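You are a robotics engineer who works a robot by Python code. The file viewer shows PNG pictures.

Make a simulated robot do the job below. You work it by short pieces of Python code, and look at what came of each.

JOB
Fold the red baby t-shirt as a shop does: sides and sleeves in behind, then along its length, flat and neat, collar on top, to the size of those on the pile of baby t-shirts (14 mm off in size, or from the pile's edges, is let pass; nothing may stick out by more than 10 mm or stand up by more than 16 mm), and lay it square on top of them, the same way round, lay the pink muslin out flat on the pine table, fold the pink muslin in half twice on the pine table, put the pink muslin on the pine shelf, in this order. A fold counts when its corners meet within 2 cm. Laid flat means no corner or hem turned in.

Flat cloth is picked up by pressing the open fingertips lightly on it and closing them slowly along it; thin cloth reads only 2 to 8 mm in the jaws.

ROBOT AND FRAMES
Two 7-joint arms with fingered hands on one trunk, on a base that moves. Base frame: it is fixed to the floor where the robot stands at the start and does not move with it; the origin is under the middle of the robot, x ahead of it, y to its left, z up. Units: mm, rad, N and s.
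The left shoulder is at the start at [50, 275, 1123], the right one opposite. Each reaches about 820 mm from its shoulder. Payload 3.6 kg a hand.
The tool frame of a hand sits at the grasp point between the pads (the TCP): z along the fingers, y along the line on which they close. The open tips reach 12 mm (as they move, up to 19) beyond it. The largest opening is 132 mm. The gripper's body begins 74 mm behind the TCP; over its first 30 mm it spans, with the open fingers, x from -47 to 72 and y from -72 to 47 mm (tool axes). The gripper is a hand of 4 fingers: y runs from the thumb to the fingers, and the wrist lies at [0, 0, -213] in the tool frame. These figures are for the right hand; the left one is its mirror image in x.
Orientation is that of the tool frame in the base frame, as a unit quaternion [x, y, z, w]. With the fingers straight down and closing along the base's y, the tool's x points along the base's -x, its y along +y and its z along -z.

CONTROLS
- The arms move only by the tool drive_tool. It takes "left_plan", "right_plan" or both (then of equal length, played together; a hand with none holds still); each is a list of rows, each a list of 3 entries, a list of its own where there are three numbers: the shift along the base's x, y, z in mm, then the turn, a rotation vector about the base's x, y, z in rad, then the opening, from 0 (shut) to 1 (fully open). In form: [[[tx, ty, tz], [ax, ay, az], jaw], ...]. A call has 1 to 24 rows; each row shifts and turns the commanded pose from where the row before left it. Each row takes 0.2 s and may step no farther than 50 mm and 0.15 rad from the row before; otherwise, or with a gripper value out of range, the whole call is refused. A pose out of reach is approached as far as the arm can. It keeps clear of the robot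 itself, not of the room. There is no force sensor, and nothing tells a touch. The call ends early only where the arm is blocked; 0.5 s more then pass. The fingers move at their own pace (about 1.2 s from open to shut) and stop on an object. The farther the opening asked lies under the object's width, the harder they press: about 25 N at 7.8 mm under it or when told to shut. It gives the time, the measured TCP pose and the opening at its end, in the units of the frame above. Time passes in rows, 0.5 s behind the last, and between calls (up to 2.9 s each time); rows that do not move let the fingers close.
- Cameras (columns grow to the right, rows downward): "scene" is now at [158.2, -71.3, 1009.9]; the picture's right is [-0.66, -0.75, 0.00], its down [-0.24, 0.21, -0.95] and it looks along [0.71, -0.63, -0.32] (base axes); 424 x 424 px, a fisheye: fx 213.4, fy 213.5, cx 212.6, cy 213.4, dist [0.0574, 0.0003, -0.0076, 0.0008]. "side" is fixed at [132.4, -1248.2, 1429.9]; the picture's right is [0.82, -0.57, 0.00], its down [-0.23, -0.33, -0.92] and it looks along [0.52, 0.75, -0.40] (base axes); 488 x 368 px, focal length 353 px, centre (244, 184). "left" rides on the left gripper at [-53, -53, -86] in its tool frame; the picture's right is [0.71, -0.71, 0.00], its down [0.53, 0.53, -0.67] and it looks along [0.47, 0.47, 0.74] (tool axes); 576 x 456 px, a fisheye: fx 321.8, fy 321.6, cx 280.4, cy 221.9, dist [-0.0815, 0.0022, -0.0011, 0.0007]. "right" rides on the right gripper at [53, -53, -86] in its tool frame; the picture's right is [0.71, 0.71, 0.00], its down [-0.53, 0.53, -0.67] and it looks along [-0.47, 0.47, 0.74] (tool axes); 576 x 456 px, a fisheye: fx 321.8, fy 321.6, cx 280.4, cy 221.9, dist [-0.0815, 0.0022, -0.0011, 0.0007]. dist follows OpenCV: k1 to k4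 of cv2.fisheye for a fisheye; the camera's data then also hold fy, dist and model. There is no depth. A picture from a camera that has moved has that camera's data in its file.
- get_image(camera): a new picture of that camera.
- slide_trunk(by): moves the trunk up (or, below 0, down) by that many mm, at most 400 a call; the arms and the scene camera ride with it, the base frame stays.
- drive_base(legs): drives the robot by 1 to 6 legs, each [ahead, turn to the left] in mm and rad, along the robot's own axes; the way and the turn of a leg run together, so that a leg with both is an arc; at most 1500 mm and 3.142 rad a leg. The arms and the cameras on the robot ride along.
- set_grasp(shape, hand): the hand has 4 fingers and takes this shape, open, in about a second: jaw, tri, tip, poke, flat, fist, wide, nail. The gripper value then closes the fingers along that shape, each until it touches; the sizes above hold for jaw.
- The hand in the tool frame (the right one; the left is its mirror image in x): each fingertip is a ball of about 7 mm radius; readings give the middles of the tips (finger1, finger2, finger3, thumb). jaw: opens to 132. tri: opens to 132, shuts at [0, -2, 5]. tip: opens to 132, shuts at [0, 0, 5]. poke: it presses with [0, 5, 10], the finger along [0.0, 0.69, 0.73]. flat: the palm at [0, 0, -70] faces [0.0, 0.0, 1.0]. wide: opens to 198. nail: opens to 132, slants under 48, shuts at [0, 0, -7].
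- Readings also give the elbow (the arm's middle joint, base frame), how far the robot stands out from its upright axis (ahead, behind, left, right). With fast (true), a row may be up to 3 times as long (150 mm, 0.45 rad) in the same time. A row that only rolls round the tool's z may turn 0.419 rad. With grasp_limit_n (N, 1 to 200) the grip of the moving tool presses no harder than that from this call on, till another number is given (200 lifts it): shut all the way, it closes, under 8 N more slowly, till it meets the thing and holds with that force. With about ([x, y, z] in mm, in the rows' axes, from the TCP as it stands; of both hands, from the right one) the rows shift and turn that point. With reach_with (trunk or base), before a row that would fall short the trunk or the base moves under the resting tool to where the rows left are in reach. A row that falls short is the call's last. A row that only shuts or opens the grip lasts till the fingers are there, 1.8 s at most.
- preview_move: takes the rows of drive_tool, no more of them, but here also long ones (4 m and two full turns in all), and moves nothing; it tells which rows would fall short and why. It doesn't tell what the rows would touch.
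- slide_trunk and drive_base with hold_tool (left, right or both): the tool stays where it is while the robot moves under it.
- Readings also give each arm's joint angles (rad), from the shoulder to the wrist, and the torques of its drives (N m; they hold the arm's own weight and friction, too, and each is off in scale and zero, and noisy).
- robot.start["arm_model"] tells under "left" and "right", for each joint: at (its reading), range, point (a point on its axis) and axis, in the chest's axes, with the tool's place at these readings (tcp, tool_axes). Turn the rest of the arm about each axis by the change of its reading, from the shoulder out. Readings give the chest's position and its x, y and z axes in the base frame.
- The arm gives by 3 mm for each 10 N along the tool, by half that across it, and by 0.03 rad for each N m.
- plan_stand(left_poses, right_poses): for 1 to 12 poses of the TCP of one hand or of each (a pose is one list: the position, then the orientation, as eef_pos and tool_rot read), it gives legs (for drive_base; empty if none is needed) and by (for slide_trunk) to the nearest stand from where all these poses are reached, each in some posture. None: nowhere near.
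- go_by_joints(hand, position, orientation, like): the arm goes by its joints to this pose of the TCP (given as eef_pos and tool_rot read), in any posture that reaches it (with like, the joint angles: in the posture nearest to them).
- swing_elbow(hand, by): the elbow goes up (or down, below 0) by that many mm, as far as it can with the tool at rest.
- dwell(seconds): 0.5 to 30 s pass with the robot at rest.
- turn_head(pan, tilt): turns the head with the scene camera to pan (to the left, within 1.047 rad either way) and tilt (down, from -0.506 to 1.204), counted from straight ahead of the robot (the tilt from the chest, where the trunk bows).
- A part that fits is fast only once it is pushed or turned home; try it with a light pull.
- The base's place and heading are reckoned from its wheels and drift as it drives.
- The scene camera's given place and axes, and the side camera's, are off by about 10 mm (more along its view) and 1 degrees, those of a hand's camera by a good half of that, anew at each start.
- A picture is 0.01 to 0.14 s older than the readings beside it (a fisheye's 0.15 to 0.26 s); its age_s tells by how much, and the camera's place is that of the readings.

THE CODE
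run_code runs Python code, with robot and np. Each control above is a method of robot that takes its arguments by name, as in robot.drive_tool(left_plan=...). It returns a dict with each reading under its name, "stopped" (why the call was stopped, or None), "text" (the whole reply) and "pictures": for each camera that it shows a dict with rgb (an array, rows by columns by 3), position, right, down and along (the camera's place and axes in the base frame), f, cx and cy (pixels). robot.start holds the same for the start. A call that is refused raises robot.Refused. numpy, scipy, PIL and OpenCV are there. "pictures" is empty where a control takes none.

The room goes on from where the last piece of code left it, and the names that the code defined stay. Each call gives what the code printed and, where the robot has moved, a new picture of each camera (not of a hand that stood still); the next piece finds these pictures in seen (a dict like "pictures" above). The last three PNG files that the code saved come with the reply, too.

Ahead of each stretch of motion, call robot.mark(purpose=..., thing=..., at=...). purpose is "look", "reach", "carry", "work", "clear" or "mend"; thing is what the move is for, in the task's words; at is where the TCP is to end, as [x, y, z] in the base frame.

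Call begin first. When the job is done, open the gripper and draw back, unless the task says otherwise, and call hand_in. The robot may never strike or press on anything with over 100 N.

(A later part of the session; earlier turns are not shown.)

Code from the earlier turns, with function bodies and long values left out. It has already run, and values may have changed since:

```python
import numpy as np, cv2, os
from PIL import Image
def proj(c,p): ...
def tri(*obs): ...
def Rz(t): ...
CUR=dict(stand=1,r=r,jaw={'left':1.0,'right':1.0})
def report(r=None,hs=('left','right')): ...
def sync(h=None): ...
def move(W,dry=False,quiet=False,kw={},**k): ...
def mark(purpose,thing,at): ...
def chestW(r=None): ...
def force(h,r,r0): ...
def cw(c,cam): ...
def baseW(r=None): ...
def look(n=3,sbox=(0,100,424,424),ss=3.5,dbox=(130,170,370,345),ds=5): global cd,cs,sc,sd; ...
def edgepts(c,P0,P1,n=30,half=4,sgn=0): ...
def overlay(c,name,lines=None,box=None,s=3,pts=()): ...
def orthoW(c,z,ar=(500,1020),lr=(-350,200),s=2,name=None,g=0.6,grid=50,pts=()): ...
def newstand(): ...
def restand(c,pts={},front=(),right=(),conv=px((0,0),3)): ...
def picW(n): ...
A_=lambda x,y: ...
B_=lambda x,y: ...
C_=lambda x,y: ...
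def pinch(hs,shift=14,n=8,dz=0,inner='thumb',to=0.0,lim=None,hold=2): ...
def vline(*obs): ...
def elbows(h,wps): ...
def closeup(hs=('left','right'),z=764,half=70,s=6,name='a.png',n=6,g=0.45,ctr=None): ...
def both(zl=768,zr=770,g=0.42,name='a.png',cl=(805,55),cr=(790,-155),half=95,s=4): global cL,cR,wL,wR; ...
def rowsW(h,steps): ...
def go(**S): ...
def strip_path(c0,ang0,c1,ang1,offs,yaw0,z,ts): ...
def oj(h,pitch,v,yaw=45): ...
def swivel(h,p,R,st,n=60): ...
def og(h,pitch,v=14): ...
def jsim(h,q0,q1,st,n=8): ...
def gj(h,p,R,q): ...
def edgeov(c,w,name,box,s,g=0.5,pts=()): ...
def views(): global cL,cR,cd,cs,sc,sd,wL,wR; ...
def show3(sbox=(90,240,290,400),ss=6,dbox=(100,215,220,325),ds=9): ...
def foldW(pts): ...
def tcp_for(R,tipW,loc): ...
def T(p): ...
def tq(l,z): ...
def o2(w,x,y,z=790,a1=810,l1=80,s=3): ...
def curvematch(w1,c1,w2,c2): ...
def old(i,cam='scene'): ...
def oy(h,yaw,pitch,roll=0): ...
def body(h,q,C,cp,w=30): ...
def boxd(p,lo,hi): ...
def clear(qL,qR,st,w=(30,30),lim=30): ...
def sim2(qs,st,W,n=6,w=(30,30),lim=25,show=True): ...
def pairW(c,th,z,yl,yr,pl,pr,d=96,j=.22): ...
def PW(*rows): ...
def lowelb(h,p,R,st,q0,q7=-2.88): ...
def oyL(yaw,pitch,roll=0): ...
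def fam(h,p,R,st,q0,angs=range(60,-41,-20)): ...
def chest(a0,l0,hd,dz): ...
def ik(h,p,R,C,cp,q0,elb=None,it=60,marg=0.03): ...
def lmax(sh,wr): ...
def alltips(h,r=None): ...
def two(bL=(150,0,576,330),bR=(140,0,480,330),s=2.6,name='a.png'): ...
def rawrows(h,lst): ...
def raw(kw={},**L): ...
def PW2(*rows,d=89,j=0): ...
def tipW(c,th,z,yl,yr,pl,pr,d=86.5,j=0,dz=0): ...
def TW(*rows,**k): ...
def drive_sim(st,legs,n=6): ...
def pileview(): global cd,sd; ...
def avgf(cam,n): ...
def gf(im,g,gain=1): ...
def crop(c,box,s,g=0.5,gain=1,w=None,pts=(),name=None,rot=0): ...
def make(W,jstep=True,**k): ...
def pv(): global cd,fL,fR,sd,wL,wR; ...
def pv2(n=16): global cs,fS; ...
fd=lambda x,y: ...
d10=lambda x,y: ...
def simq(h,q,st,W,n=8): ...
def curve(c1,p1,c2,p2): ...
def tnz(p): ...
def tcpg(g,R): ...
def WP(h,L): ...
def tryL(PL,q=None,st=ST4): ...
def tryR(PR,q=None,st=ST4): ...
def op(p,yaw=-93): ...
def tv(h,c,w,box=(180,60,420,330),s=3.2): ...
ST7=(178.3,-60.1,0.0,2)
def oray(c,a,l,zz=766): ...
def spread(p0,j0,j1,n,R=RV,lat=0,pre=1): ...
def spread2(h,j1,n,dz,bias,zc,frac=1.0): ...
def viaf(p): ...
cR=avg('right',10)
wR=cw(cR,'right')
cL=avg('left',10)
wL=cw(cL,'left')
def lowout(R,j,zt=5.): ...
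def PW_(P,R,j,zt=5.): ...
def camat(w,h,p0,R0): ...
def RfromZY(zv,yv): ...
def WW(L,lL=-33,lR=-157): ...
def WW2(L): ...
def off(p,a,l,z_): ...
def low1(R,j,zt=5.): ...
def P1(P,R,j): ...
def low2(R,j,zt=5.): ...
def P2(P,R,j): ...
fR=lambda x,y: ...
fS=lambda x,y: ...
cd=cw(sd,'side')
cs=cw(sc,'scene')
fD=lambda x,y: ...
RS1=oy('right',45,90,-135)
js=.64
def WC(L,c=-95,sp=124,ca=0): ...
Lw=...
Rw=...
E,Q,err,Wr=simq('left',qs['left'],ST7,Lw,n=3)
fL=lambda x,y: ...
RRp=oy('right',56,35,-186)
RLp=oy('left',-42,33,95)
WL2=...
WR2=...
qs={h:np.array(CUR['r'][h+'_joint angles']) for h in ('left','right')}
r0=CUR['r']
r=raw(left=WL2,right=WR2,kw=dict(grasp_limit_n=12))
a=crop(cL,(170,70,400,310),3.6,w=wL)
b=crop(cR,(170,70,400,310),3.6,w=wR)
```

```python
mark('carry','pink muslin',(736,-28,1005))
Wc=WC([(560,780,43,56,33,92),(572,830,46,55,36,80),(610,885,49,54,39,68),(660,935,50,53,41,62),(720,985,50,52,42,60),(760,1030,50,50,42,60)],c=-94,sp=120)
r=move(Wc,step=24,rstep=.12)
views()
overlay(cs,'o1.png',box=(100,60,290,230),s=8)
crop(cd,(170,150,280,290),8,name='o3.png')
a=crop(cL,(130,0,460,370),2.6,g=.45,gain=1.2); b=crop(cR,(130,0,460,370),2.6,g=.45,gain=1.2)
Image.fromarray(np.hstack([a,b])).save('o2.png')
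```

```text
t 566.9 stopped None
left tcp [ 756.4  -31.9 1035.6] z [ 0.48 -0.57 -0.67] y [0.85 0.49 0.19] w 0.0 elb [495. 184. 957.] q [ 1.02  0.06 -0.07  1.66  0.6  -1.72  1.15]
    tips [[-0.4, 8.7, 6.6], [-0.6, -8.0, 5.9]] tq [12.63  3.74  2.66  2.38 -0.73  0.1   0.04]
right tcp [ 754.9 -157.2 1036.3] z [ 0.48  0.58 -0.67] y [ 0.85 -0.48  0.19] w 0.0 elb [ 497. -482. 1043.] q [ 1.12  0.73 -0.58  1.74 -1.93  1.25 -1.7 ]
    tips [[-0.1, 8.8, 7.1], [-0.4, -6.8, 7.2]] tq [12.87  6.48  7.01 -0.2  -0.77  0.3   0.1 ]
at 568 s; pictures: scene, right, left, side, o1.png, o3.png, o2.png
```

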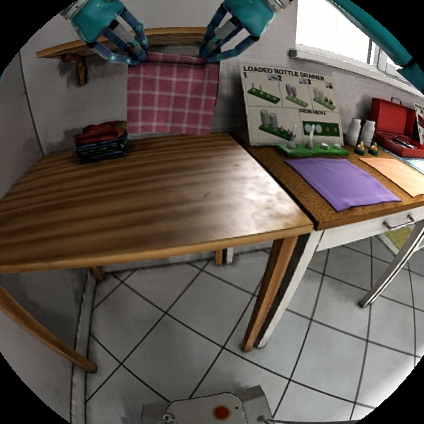

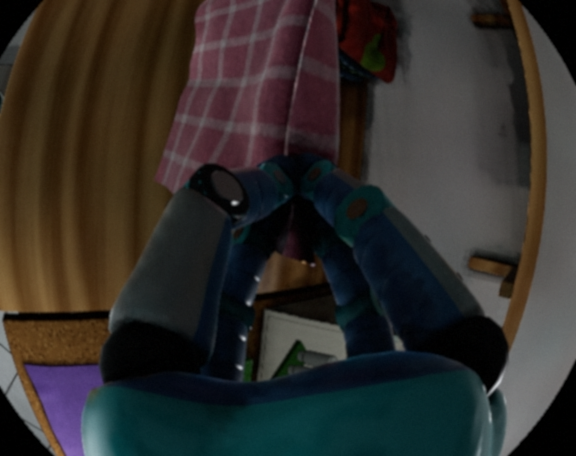

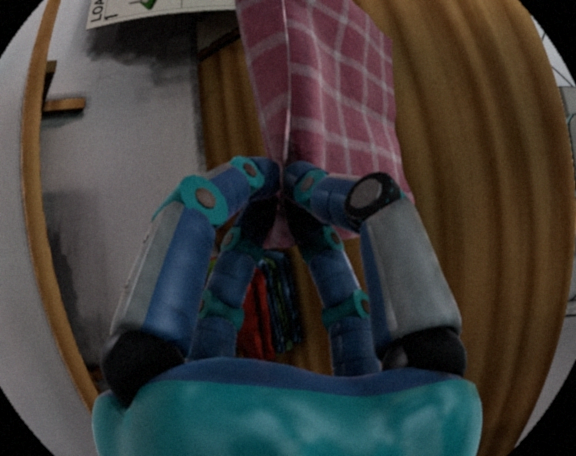

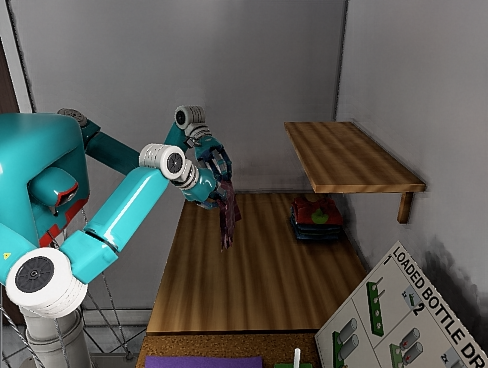

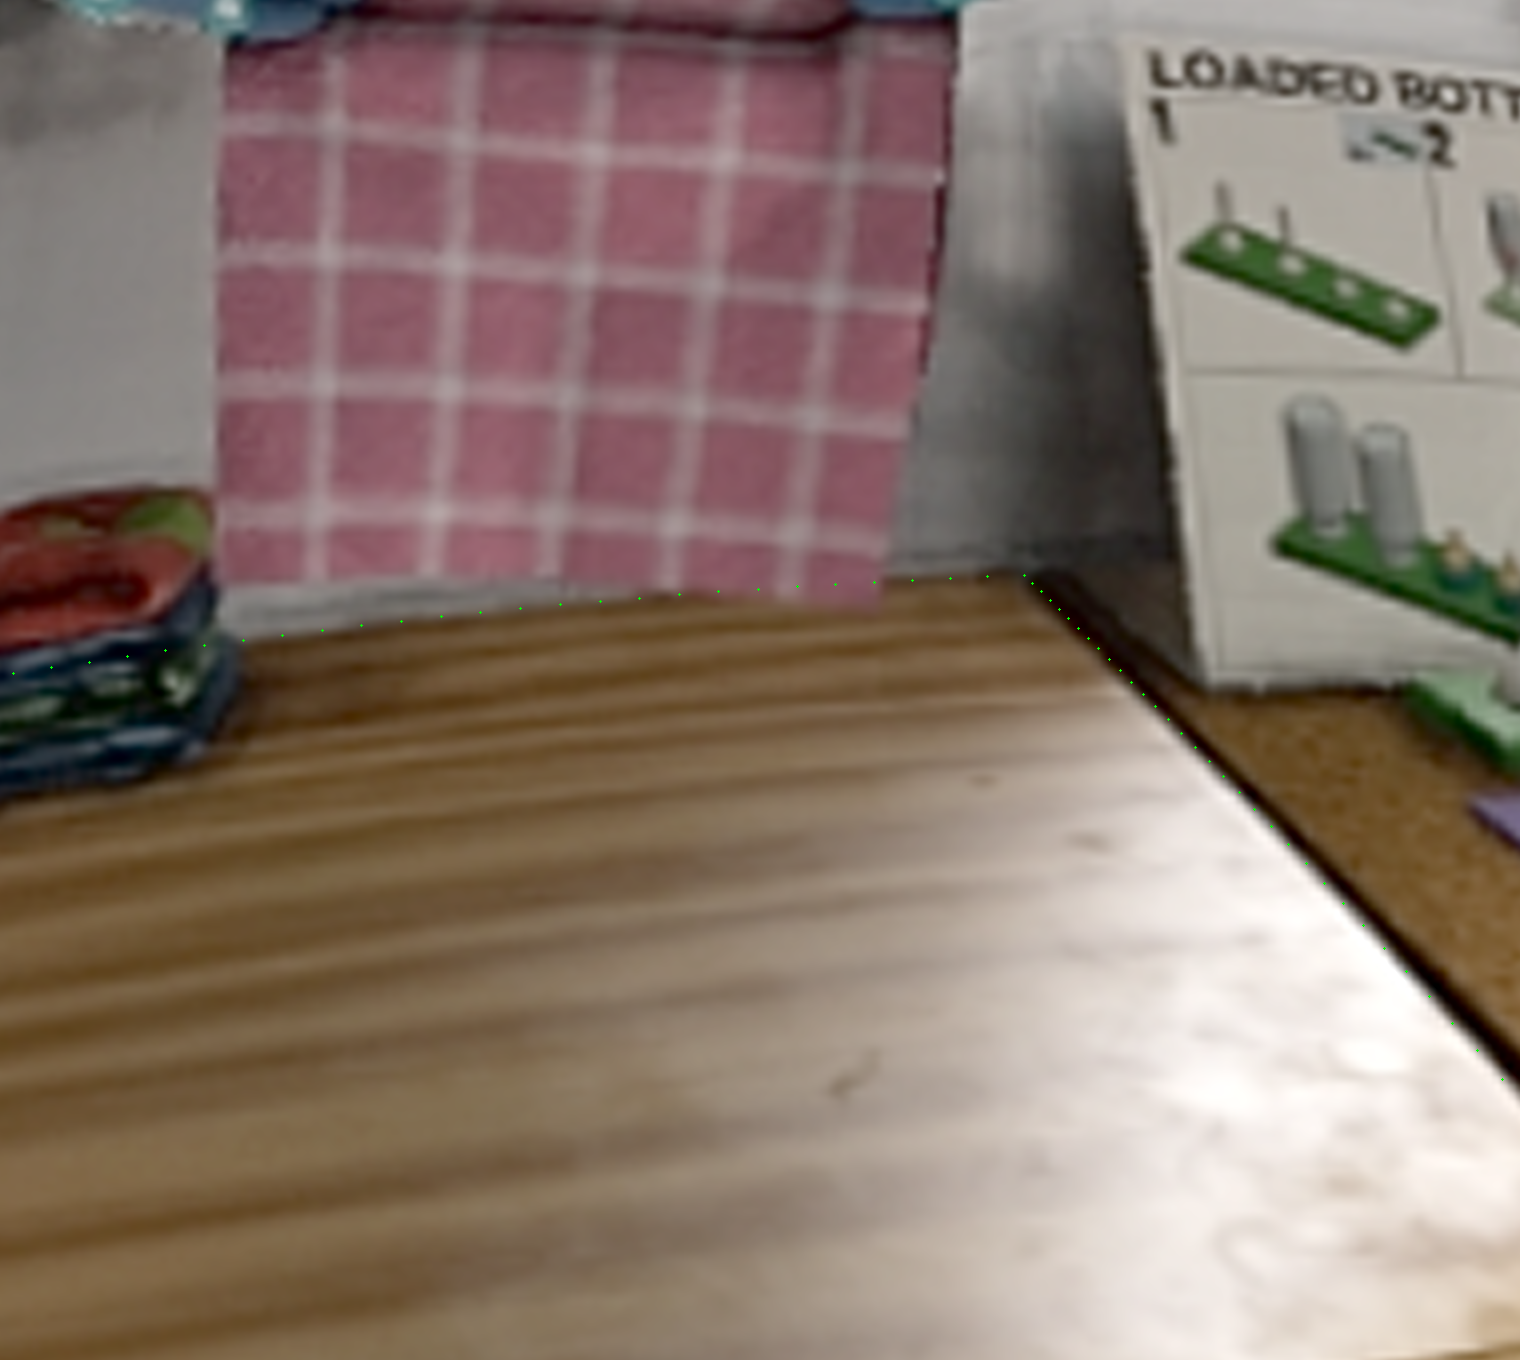

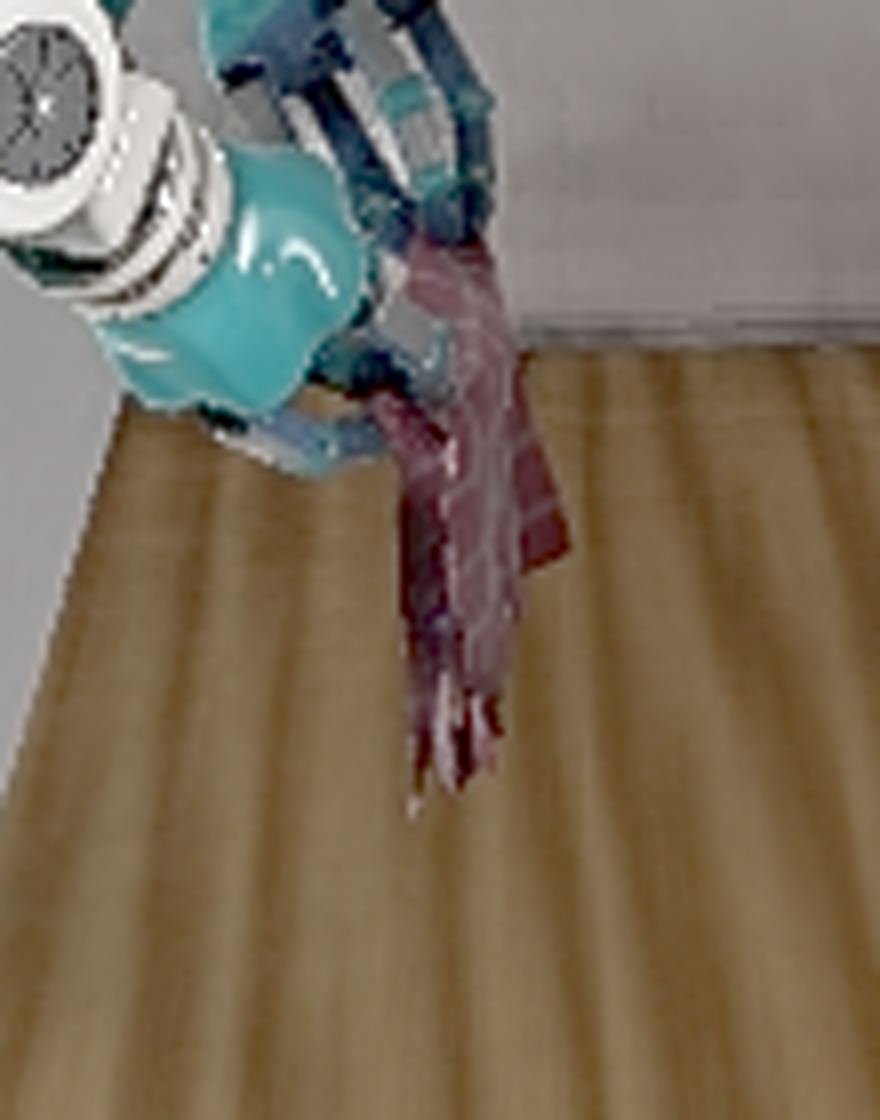

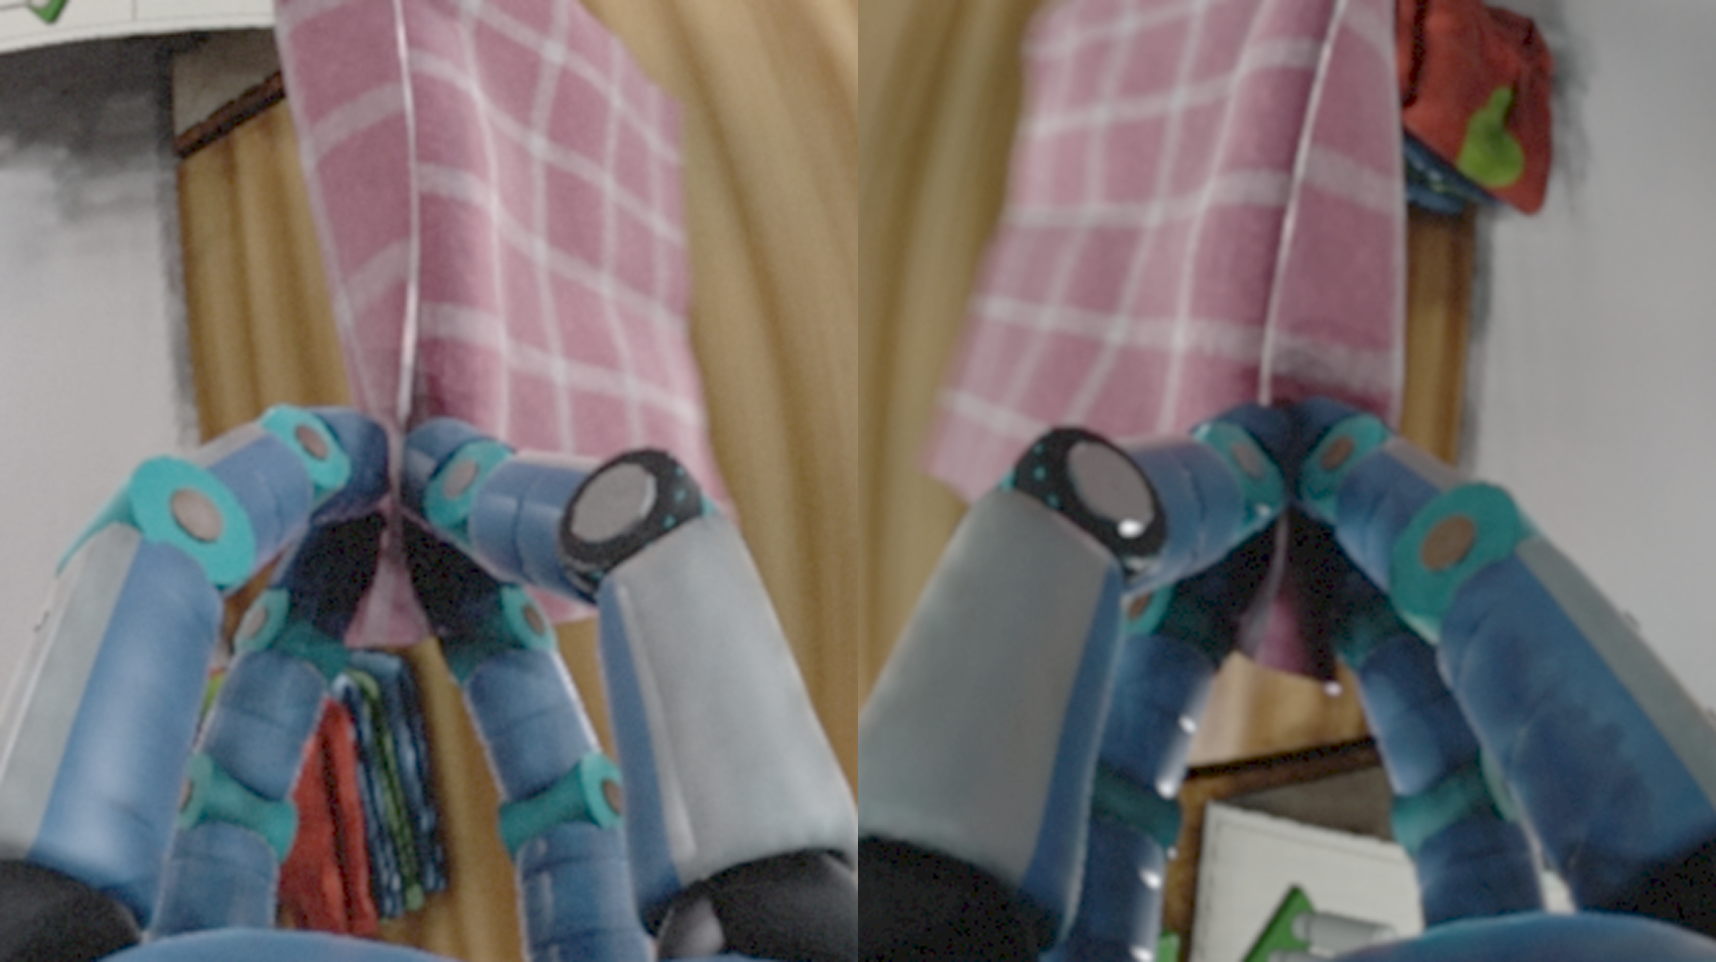

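```python
mark('carry','pink muslin',(760,-32,1305))
r=robot.slide_trunk(by=272); CUR['r']=r; sync(); report(r); print(r['text'][:300]); print(baseW())
qs={h:np.array(CUR['r'][h+'_joint angles']) for h in ('left','right')}
C,cp=chestW(r); print(cp, C[:,2])
for s in drive_sim((178.3,-60.1,0.0,cp[2]-1098),[[120,0.14],[120,-0.06]])[1::2]:
    print(np.round(s,2),clear(qs['left'],qs['right'],np.array(s),(10,10),70))
views()
crop(cd,(150,60,330,230),6,name='o3.png');
```

```text
t 572.1 stopped None
left tcp [ 757.8  -32.  1306.3] z [ 0.48 -0.57 -0.67] y [0.85 0.49 0.19] w 0.0 elb [ 488.  183. 1233.] q [ 1.    0.04 -0.07  1.61  0.6  -1.7   1.13]
    tips [[-0.4, 8.7, 6.6], [-0.6, -8.0, 5.9]] tq [13.37  3.25  2.59  2.61 -0.48  0.03  0.11]
right tcp [ 756.1 -156.9 1307.5] z [ 0.48  0.57 -0.67] y [ 0.85 -0.49  0.19] w 0.0 elb [ 488. -497. 1357.] q [ 1.2   0.83 -0.79  1.7  -1.81  1.08 -1.67]
    tips [[-0.1, 8.8, 7.1], [-0.4, -6.8, 7.2]] tq [13.86  7.35  7.2  -0.62 -0.43  0.32  0.04]
t: 572.1
left_eef_pos: [608.2, -455.1, 1306.3]
left_tool_rot: [0.697, 0.59, -0.233, 0.334]
left_gripper_width: 0.0
left_shape: jaw
left_fingertips: [[-9.1, 0.0, 7.3], [-0.4, 8.7, 6.6], [8.1, 0.3, 6.3], [-0.6, -8.0, 5.9]]
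left_joint angles: [0.997, 0.045, -0.073, 1.607, 0.6, -1.695, 1.131]
left_joint
[178.48 -59.96  -0.  ]
[ 183.29  -60.42 1379.9 ] [ 0. -0.  1.]
[218.29 -59.17   0.05 281.9 ] {'Lcam-Rcam': 50}
[258.19 -56.37   0.09 281.9 ] {'Lcam-Rcam': 50}
[297.91 -51.71   0.14 281.9 ] {'Lcam-Rcam': 50}
[337.57 -46.53   0.12 281.9 ] {'Lcam-Rcam': 50}
[377.33 -42.14   0.1  281.9 ] {'Lcam-Rcam': 50}
[417.17 -38.54   0.08 281.9 ] {'Lcam-Rcam': 50}
at 573 s; pictures: scene, right, left, side, o3.png
```

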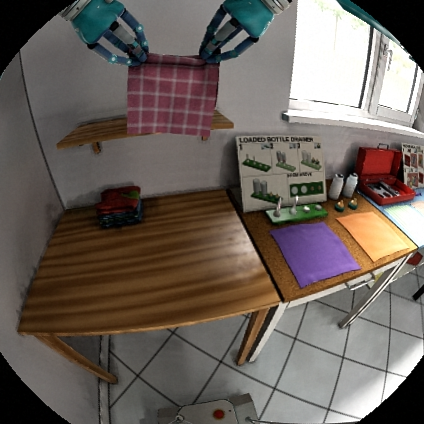

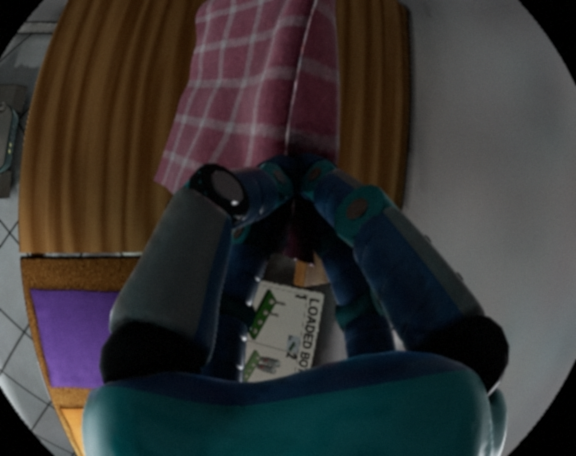

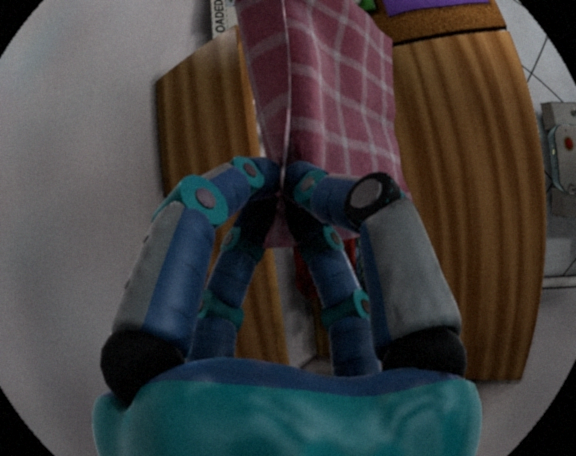

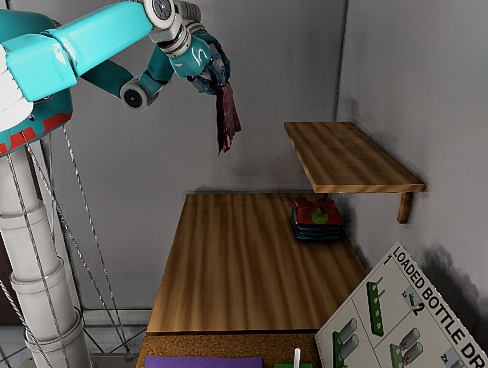

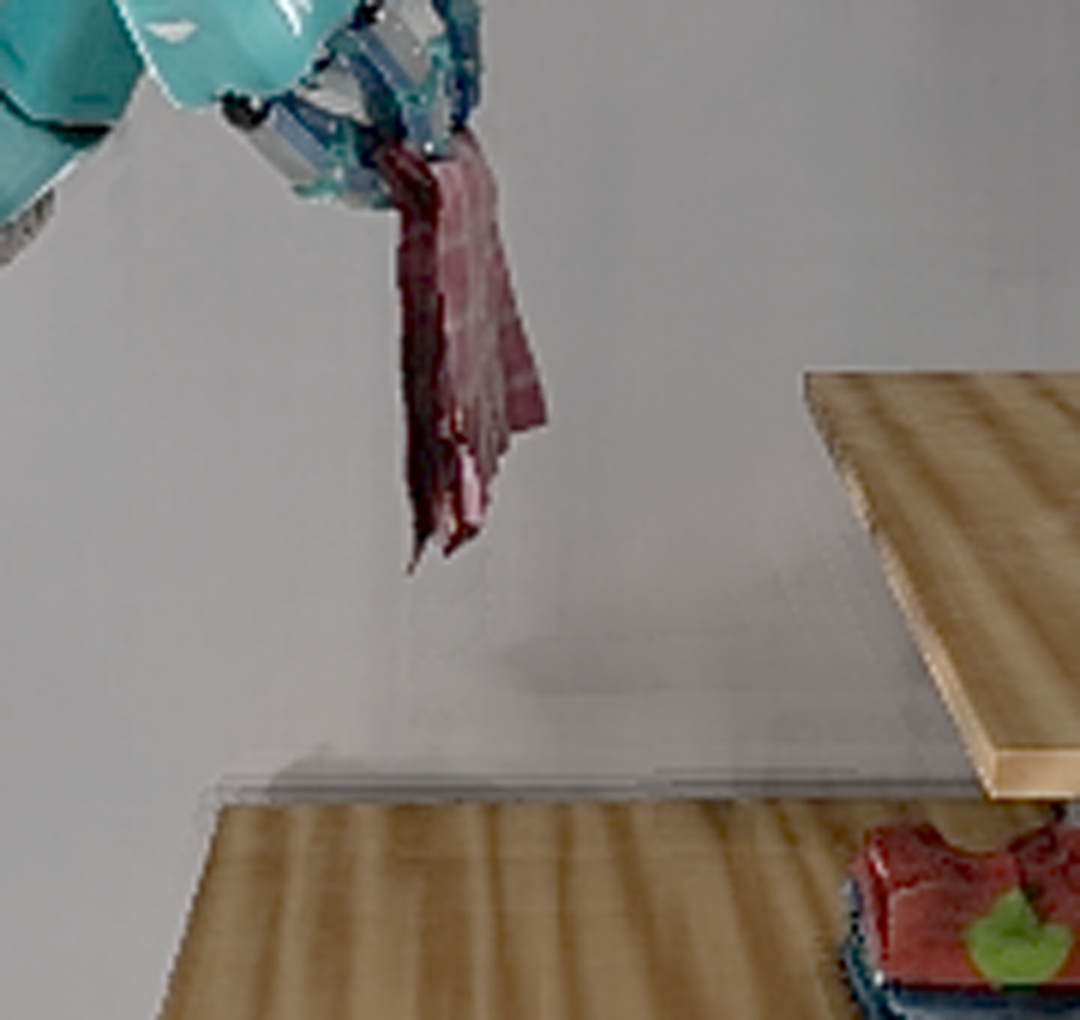

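```python
print(CUR['r']['text'][-900:])
pts=[(178+x,-60+y,760) for x in (0,100,150,200) for y in (-150,0,150)]
crop(cd,(0,100,200,368),4,name='o3.png',w=cd,pts=pts)
crop(cs,(140,360,290,424),8,name='o1.png');
```

```text
.7, 6.6], [8.1, 0.3, 6.3], [-0.6, -8.0, 5.9]]
left_joint angles: [0.997, 0.045, -0.073, 1.607, 0.6, -1.695, 1.131]
left_joint torques: [13.37, 3.25, 2.59, 2.61, -0.48, 0.03, 0.11]
left_elbow: [508.0, -124.9, 1233.1]
right_eef_pos: [535.9, -557.0, 1307.5]
right_tool_rot: [0.88, 0.241, 0.409, -0.003]
right_gripper_width: 0.0
right_shape: jaw
right_fingertips: [[4.2, 0.1, 8.9], [-0.1, 8.8, 7.1], [-9.0, 0.7, 8.4], [-0.4, -6.8, 7.2]]
right_joint angles: [1.201, 0.831, -0.789, 1.696, -1.812, 1.08, -1.67]
right_joint torques: [13.86, 7.35, 7.2, -0.62, -0.43, 0.32, 0.04]
right_elbow: [122.0, -685.1, 1356.9]
trunk travel left (down, up): [-658.0, 17.0]
robot x, y, heading: [115.4, -149.3, -0.607]
stands out: [600.0, 260.0, 350.0, 510.0]
chest position: [119.1, -152.4, 1379.9]
chest axes: [[0.8226, -0.5687, -0.0011], [0.5687, 0.8226, 0.0001], [0.0009, -0.0007, 1.0]]
head pan, tilt: [-0.199, 0.649]
at 573 s; pictures: o3.png, o1.png
```

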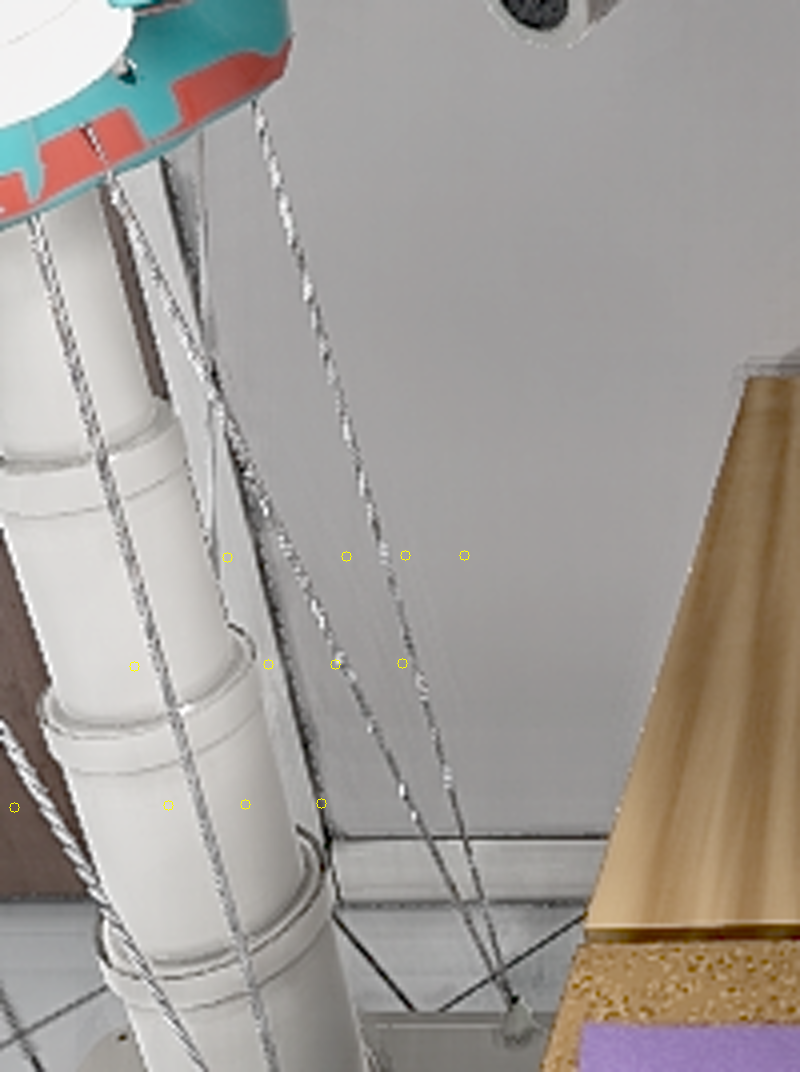

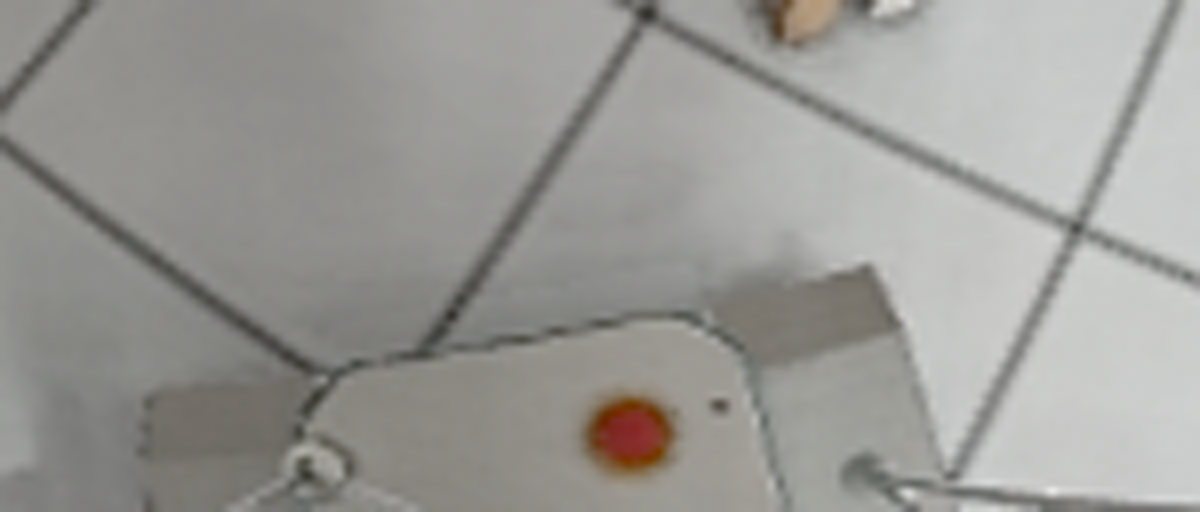

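```python
legs=[[112,0.15],[112,-0.09]]
for s in drive_sim((178.5,-60,0.0,282),legs)[1::2]:
    a0,l0,hd,_=s; print(np.round(s,2),'FRcorner',(np.array([a0,l0,0])+Rz(hd)@np.array([250,-225,0])).round()[:2],'RLcorner',(np.array([a0,l0,0])+Rz(hd)@np.array([-250,-225,0])).round()[:2])
mark('carry','pink muslin',(978,22,1306))
r=robot.drive_base(legs=legs); CUR['r']=r; sync(); report(r); print(baseW())
views()
overlay(cs,'o1.png',s=3)
crop(cd,(190,20,440,230),5,name='o3.png');
```

```text
[215.82 -59.07   0.05 282.  ] FRcorner [ 477. -271.] RLcorner [ -23. -296.]
[253.04 -56.27   0.1  282.  ] FRcorner [ 524. -255.] RLcorner [  27. -305.]
[290.08 -51.62   0.15 282.  ] FRcorner [ 571. -237.] RLcorner [  77. -311.]
[327.08 -46.59   0.12 282.  ] FRcorner [ 602. -240.] RLcorner [ 106. -300.]
[364.2  -42.68   0.09 282.  ] FRcorner [ 633. -244.] RLcorner [ 135. -289.]
[401.43 -39.88   0.06 282.  ] FRcorner [ 664. -249.] RLcorner [ 165. -279.]
t 575.7 stopped None
left tcp [ 976.6   20.9 1308.3] z [ 0.51 -0.54 -0.67] y [0.82 0.53 0.19] w 0.0 elb [ 698.  222. 1234.] q [ 1.    0.04 -0.07  1.61  0.6  -1.7   1.13]
    tips [[-0.4, 8.7, 6.6], [-0.6, -8.0, 5.9]] tq [12.82  3.52  2.54  2.36 -0.59  0.09  0.05]
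right tcp [ 982.1 -103.9 1309.2] z [ 0.45  0.6  -0.66] y [ 0.88 -0.44  0.19] w 0.0 elb [ 733. -458. 1357.] q [ 1.2   0.83 -0.79  1.7  -1.81  1.08 -1.67]
    tips [[-0.1, 8.8, 7.1], [-0.4, -6.8, 7.2]] tq [13.33  6.88  6.92 -1.12 -0.57  0.28 -0.01]
[404.34 -33.97   0.05]
at 578 s; pictures: scene, right, left, side, o1.png, o3.png
```

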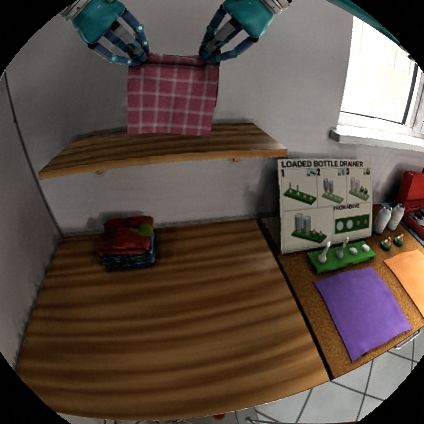

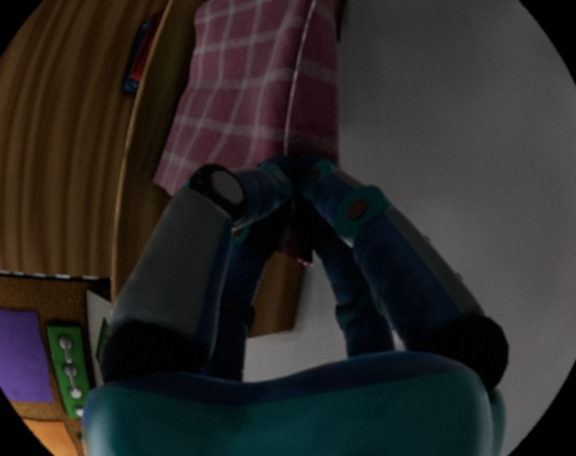

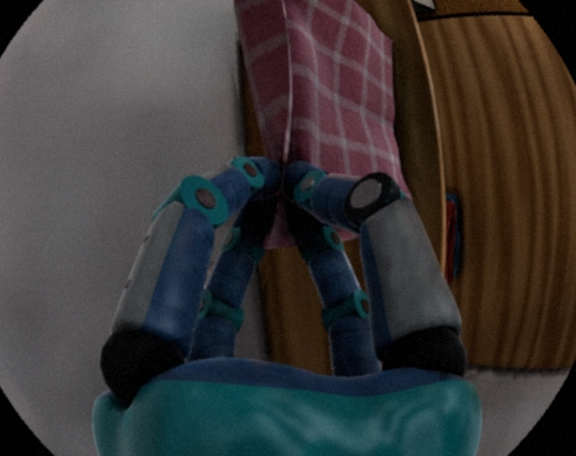

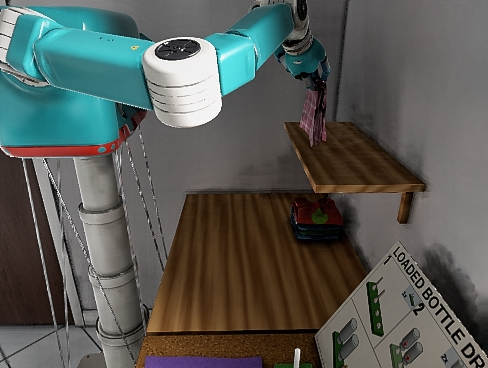

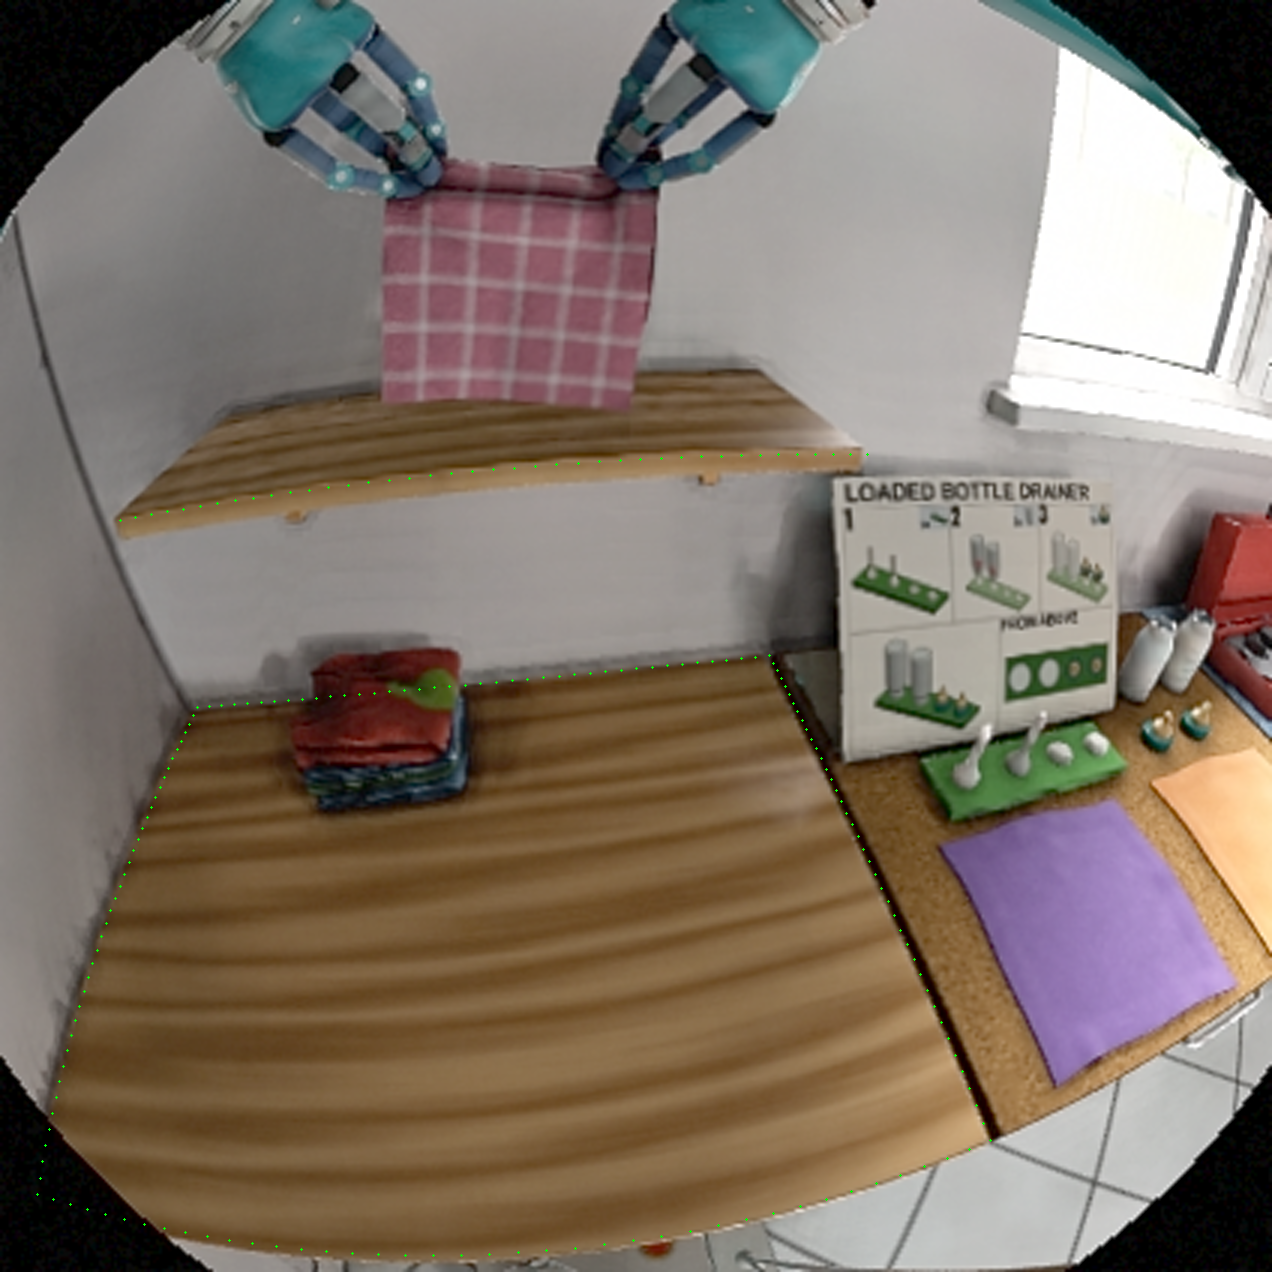

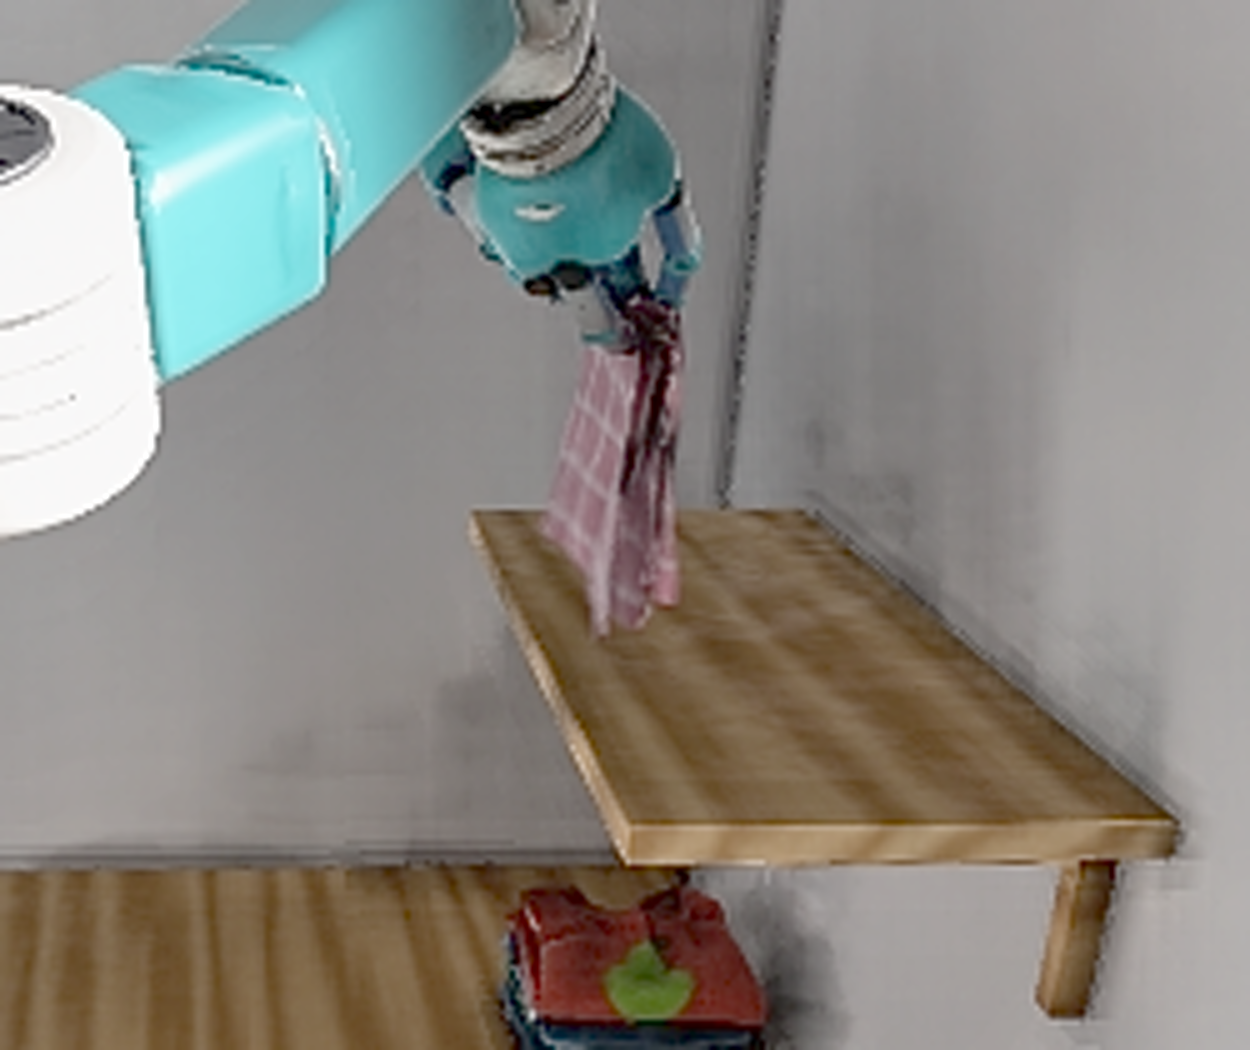

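```python
ls=np.arange(-270,260,15.)
E=[(956,l,1119) for l in ls]+[(1188,l,1119) for l in ls]
a=crop(cL,(200,0,500,400),2.8,w=wL,pts=E,g=.45); b=crop(cR,(80,0,380,400),2.8,w=wR,pts=E,g=.45)
Image.fromarray(np.hstack([a,b])).save('o1.png')
crop(cs,(30,110,300,190),6.5,w=cs,pts=E,name='o2.png',g=.7)
crop(cd,(270,90,440,205),9,w=cd,pts=E,name='o3.png',g=.7)
print('bottom R',tri((cs,209.3,135.8),(wR,153,180),(wL,392,40)))
print('bottom L',tri((cs,127.5,133.5),(wL,413,200),(wR,198,8)))
```

```text
bottom R (array([ 980.94, -104.26, 1145.18]), [1.4, 3.2, 4.1])
bottom L (array([ 973.05,   43.5 , 1165.37]), [9.6, 8.1, 3.9])
at 578 s; pictures: o1.png, o2.png, o3.png
```

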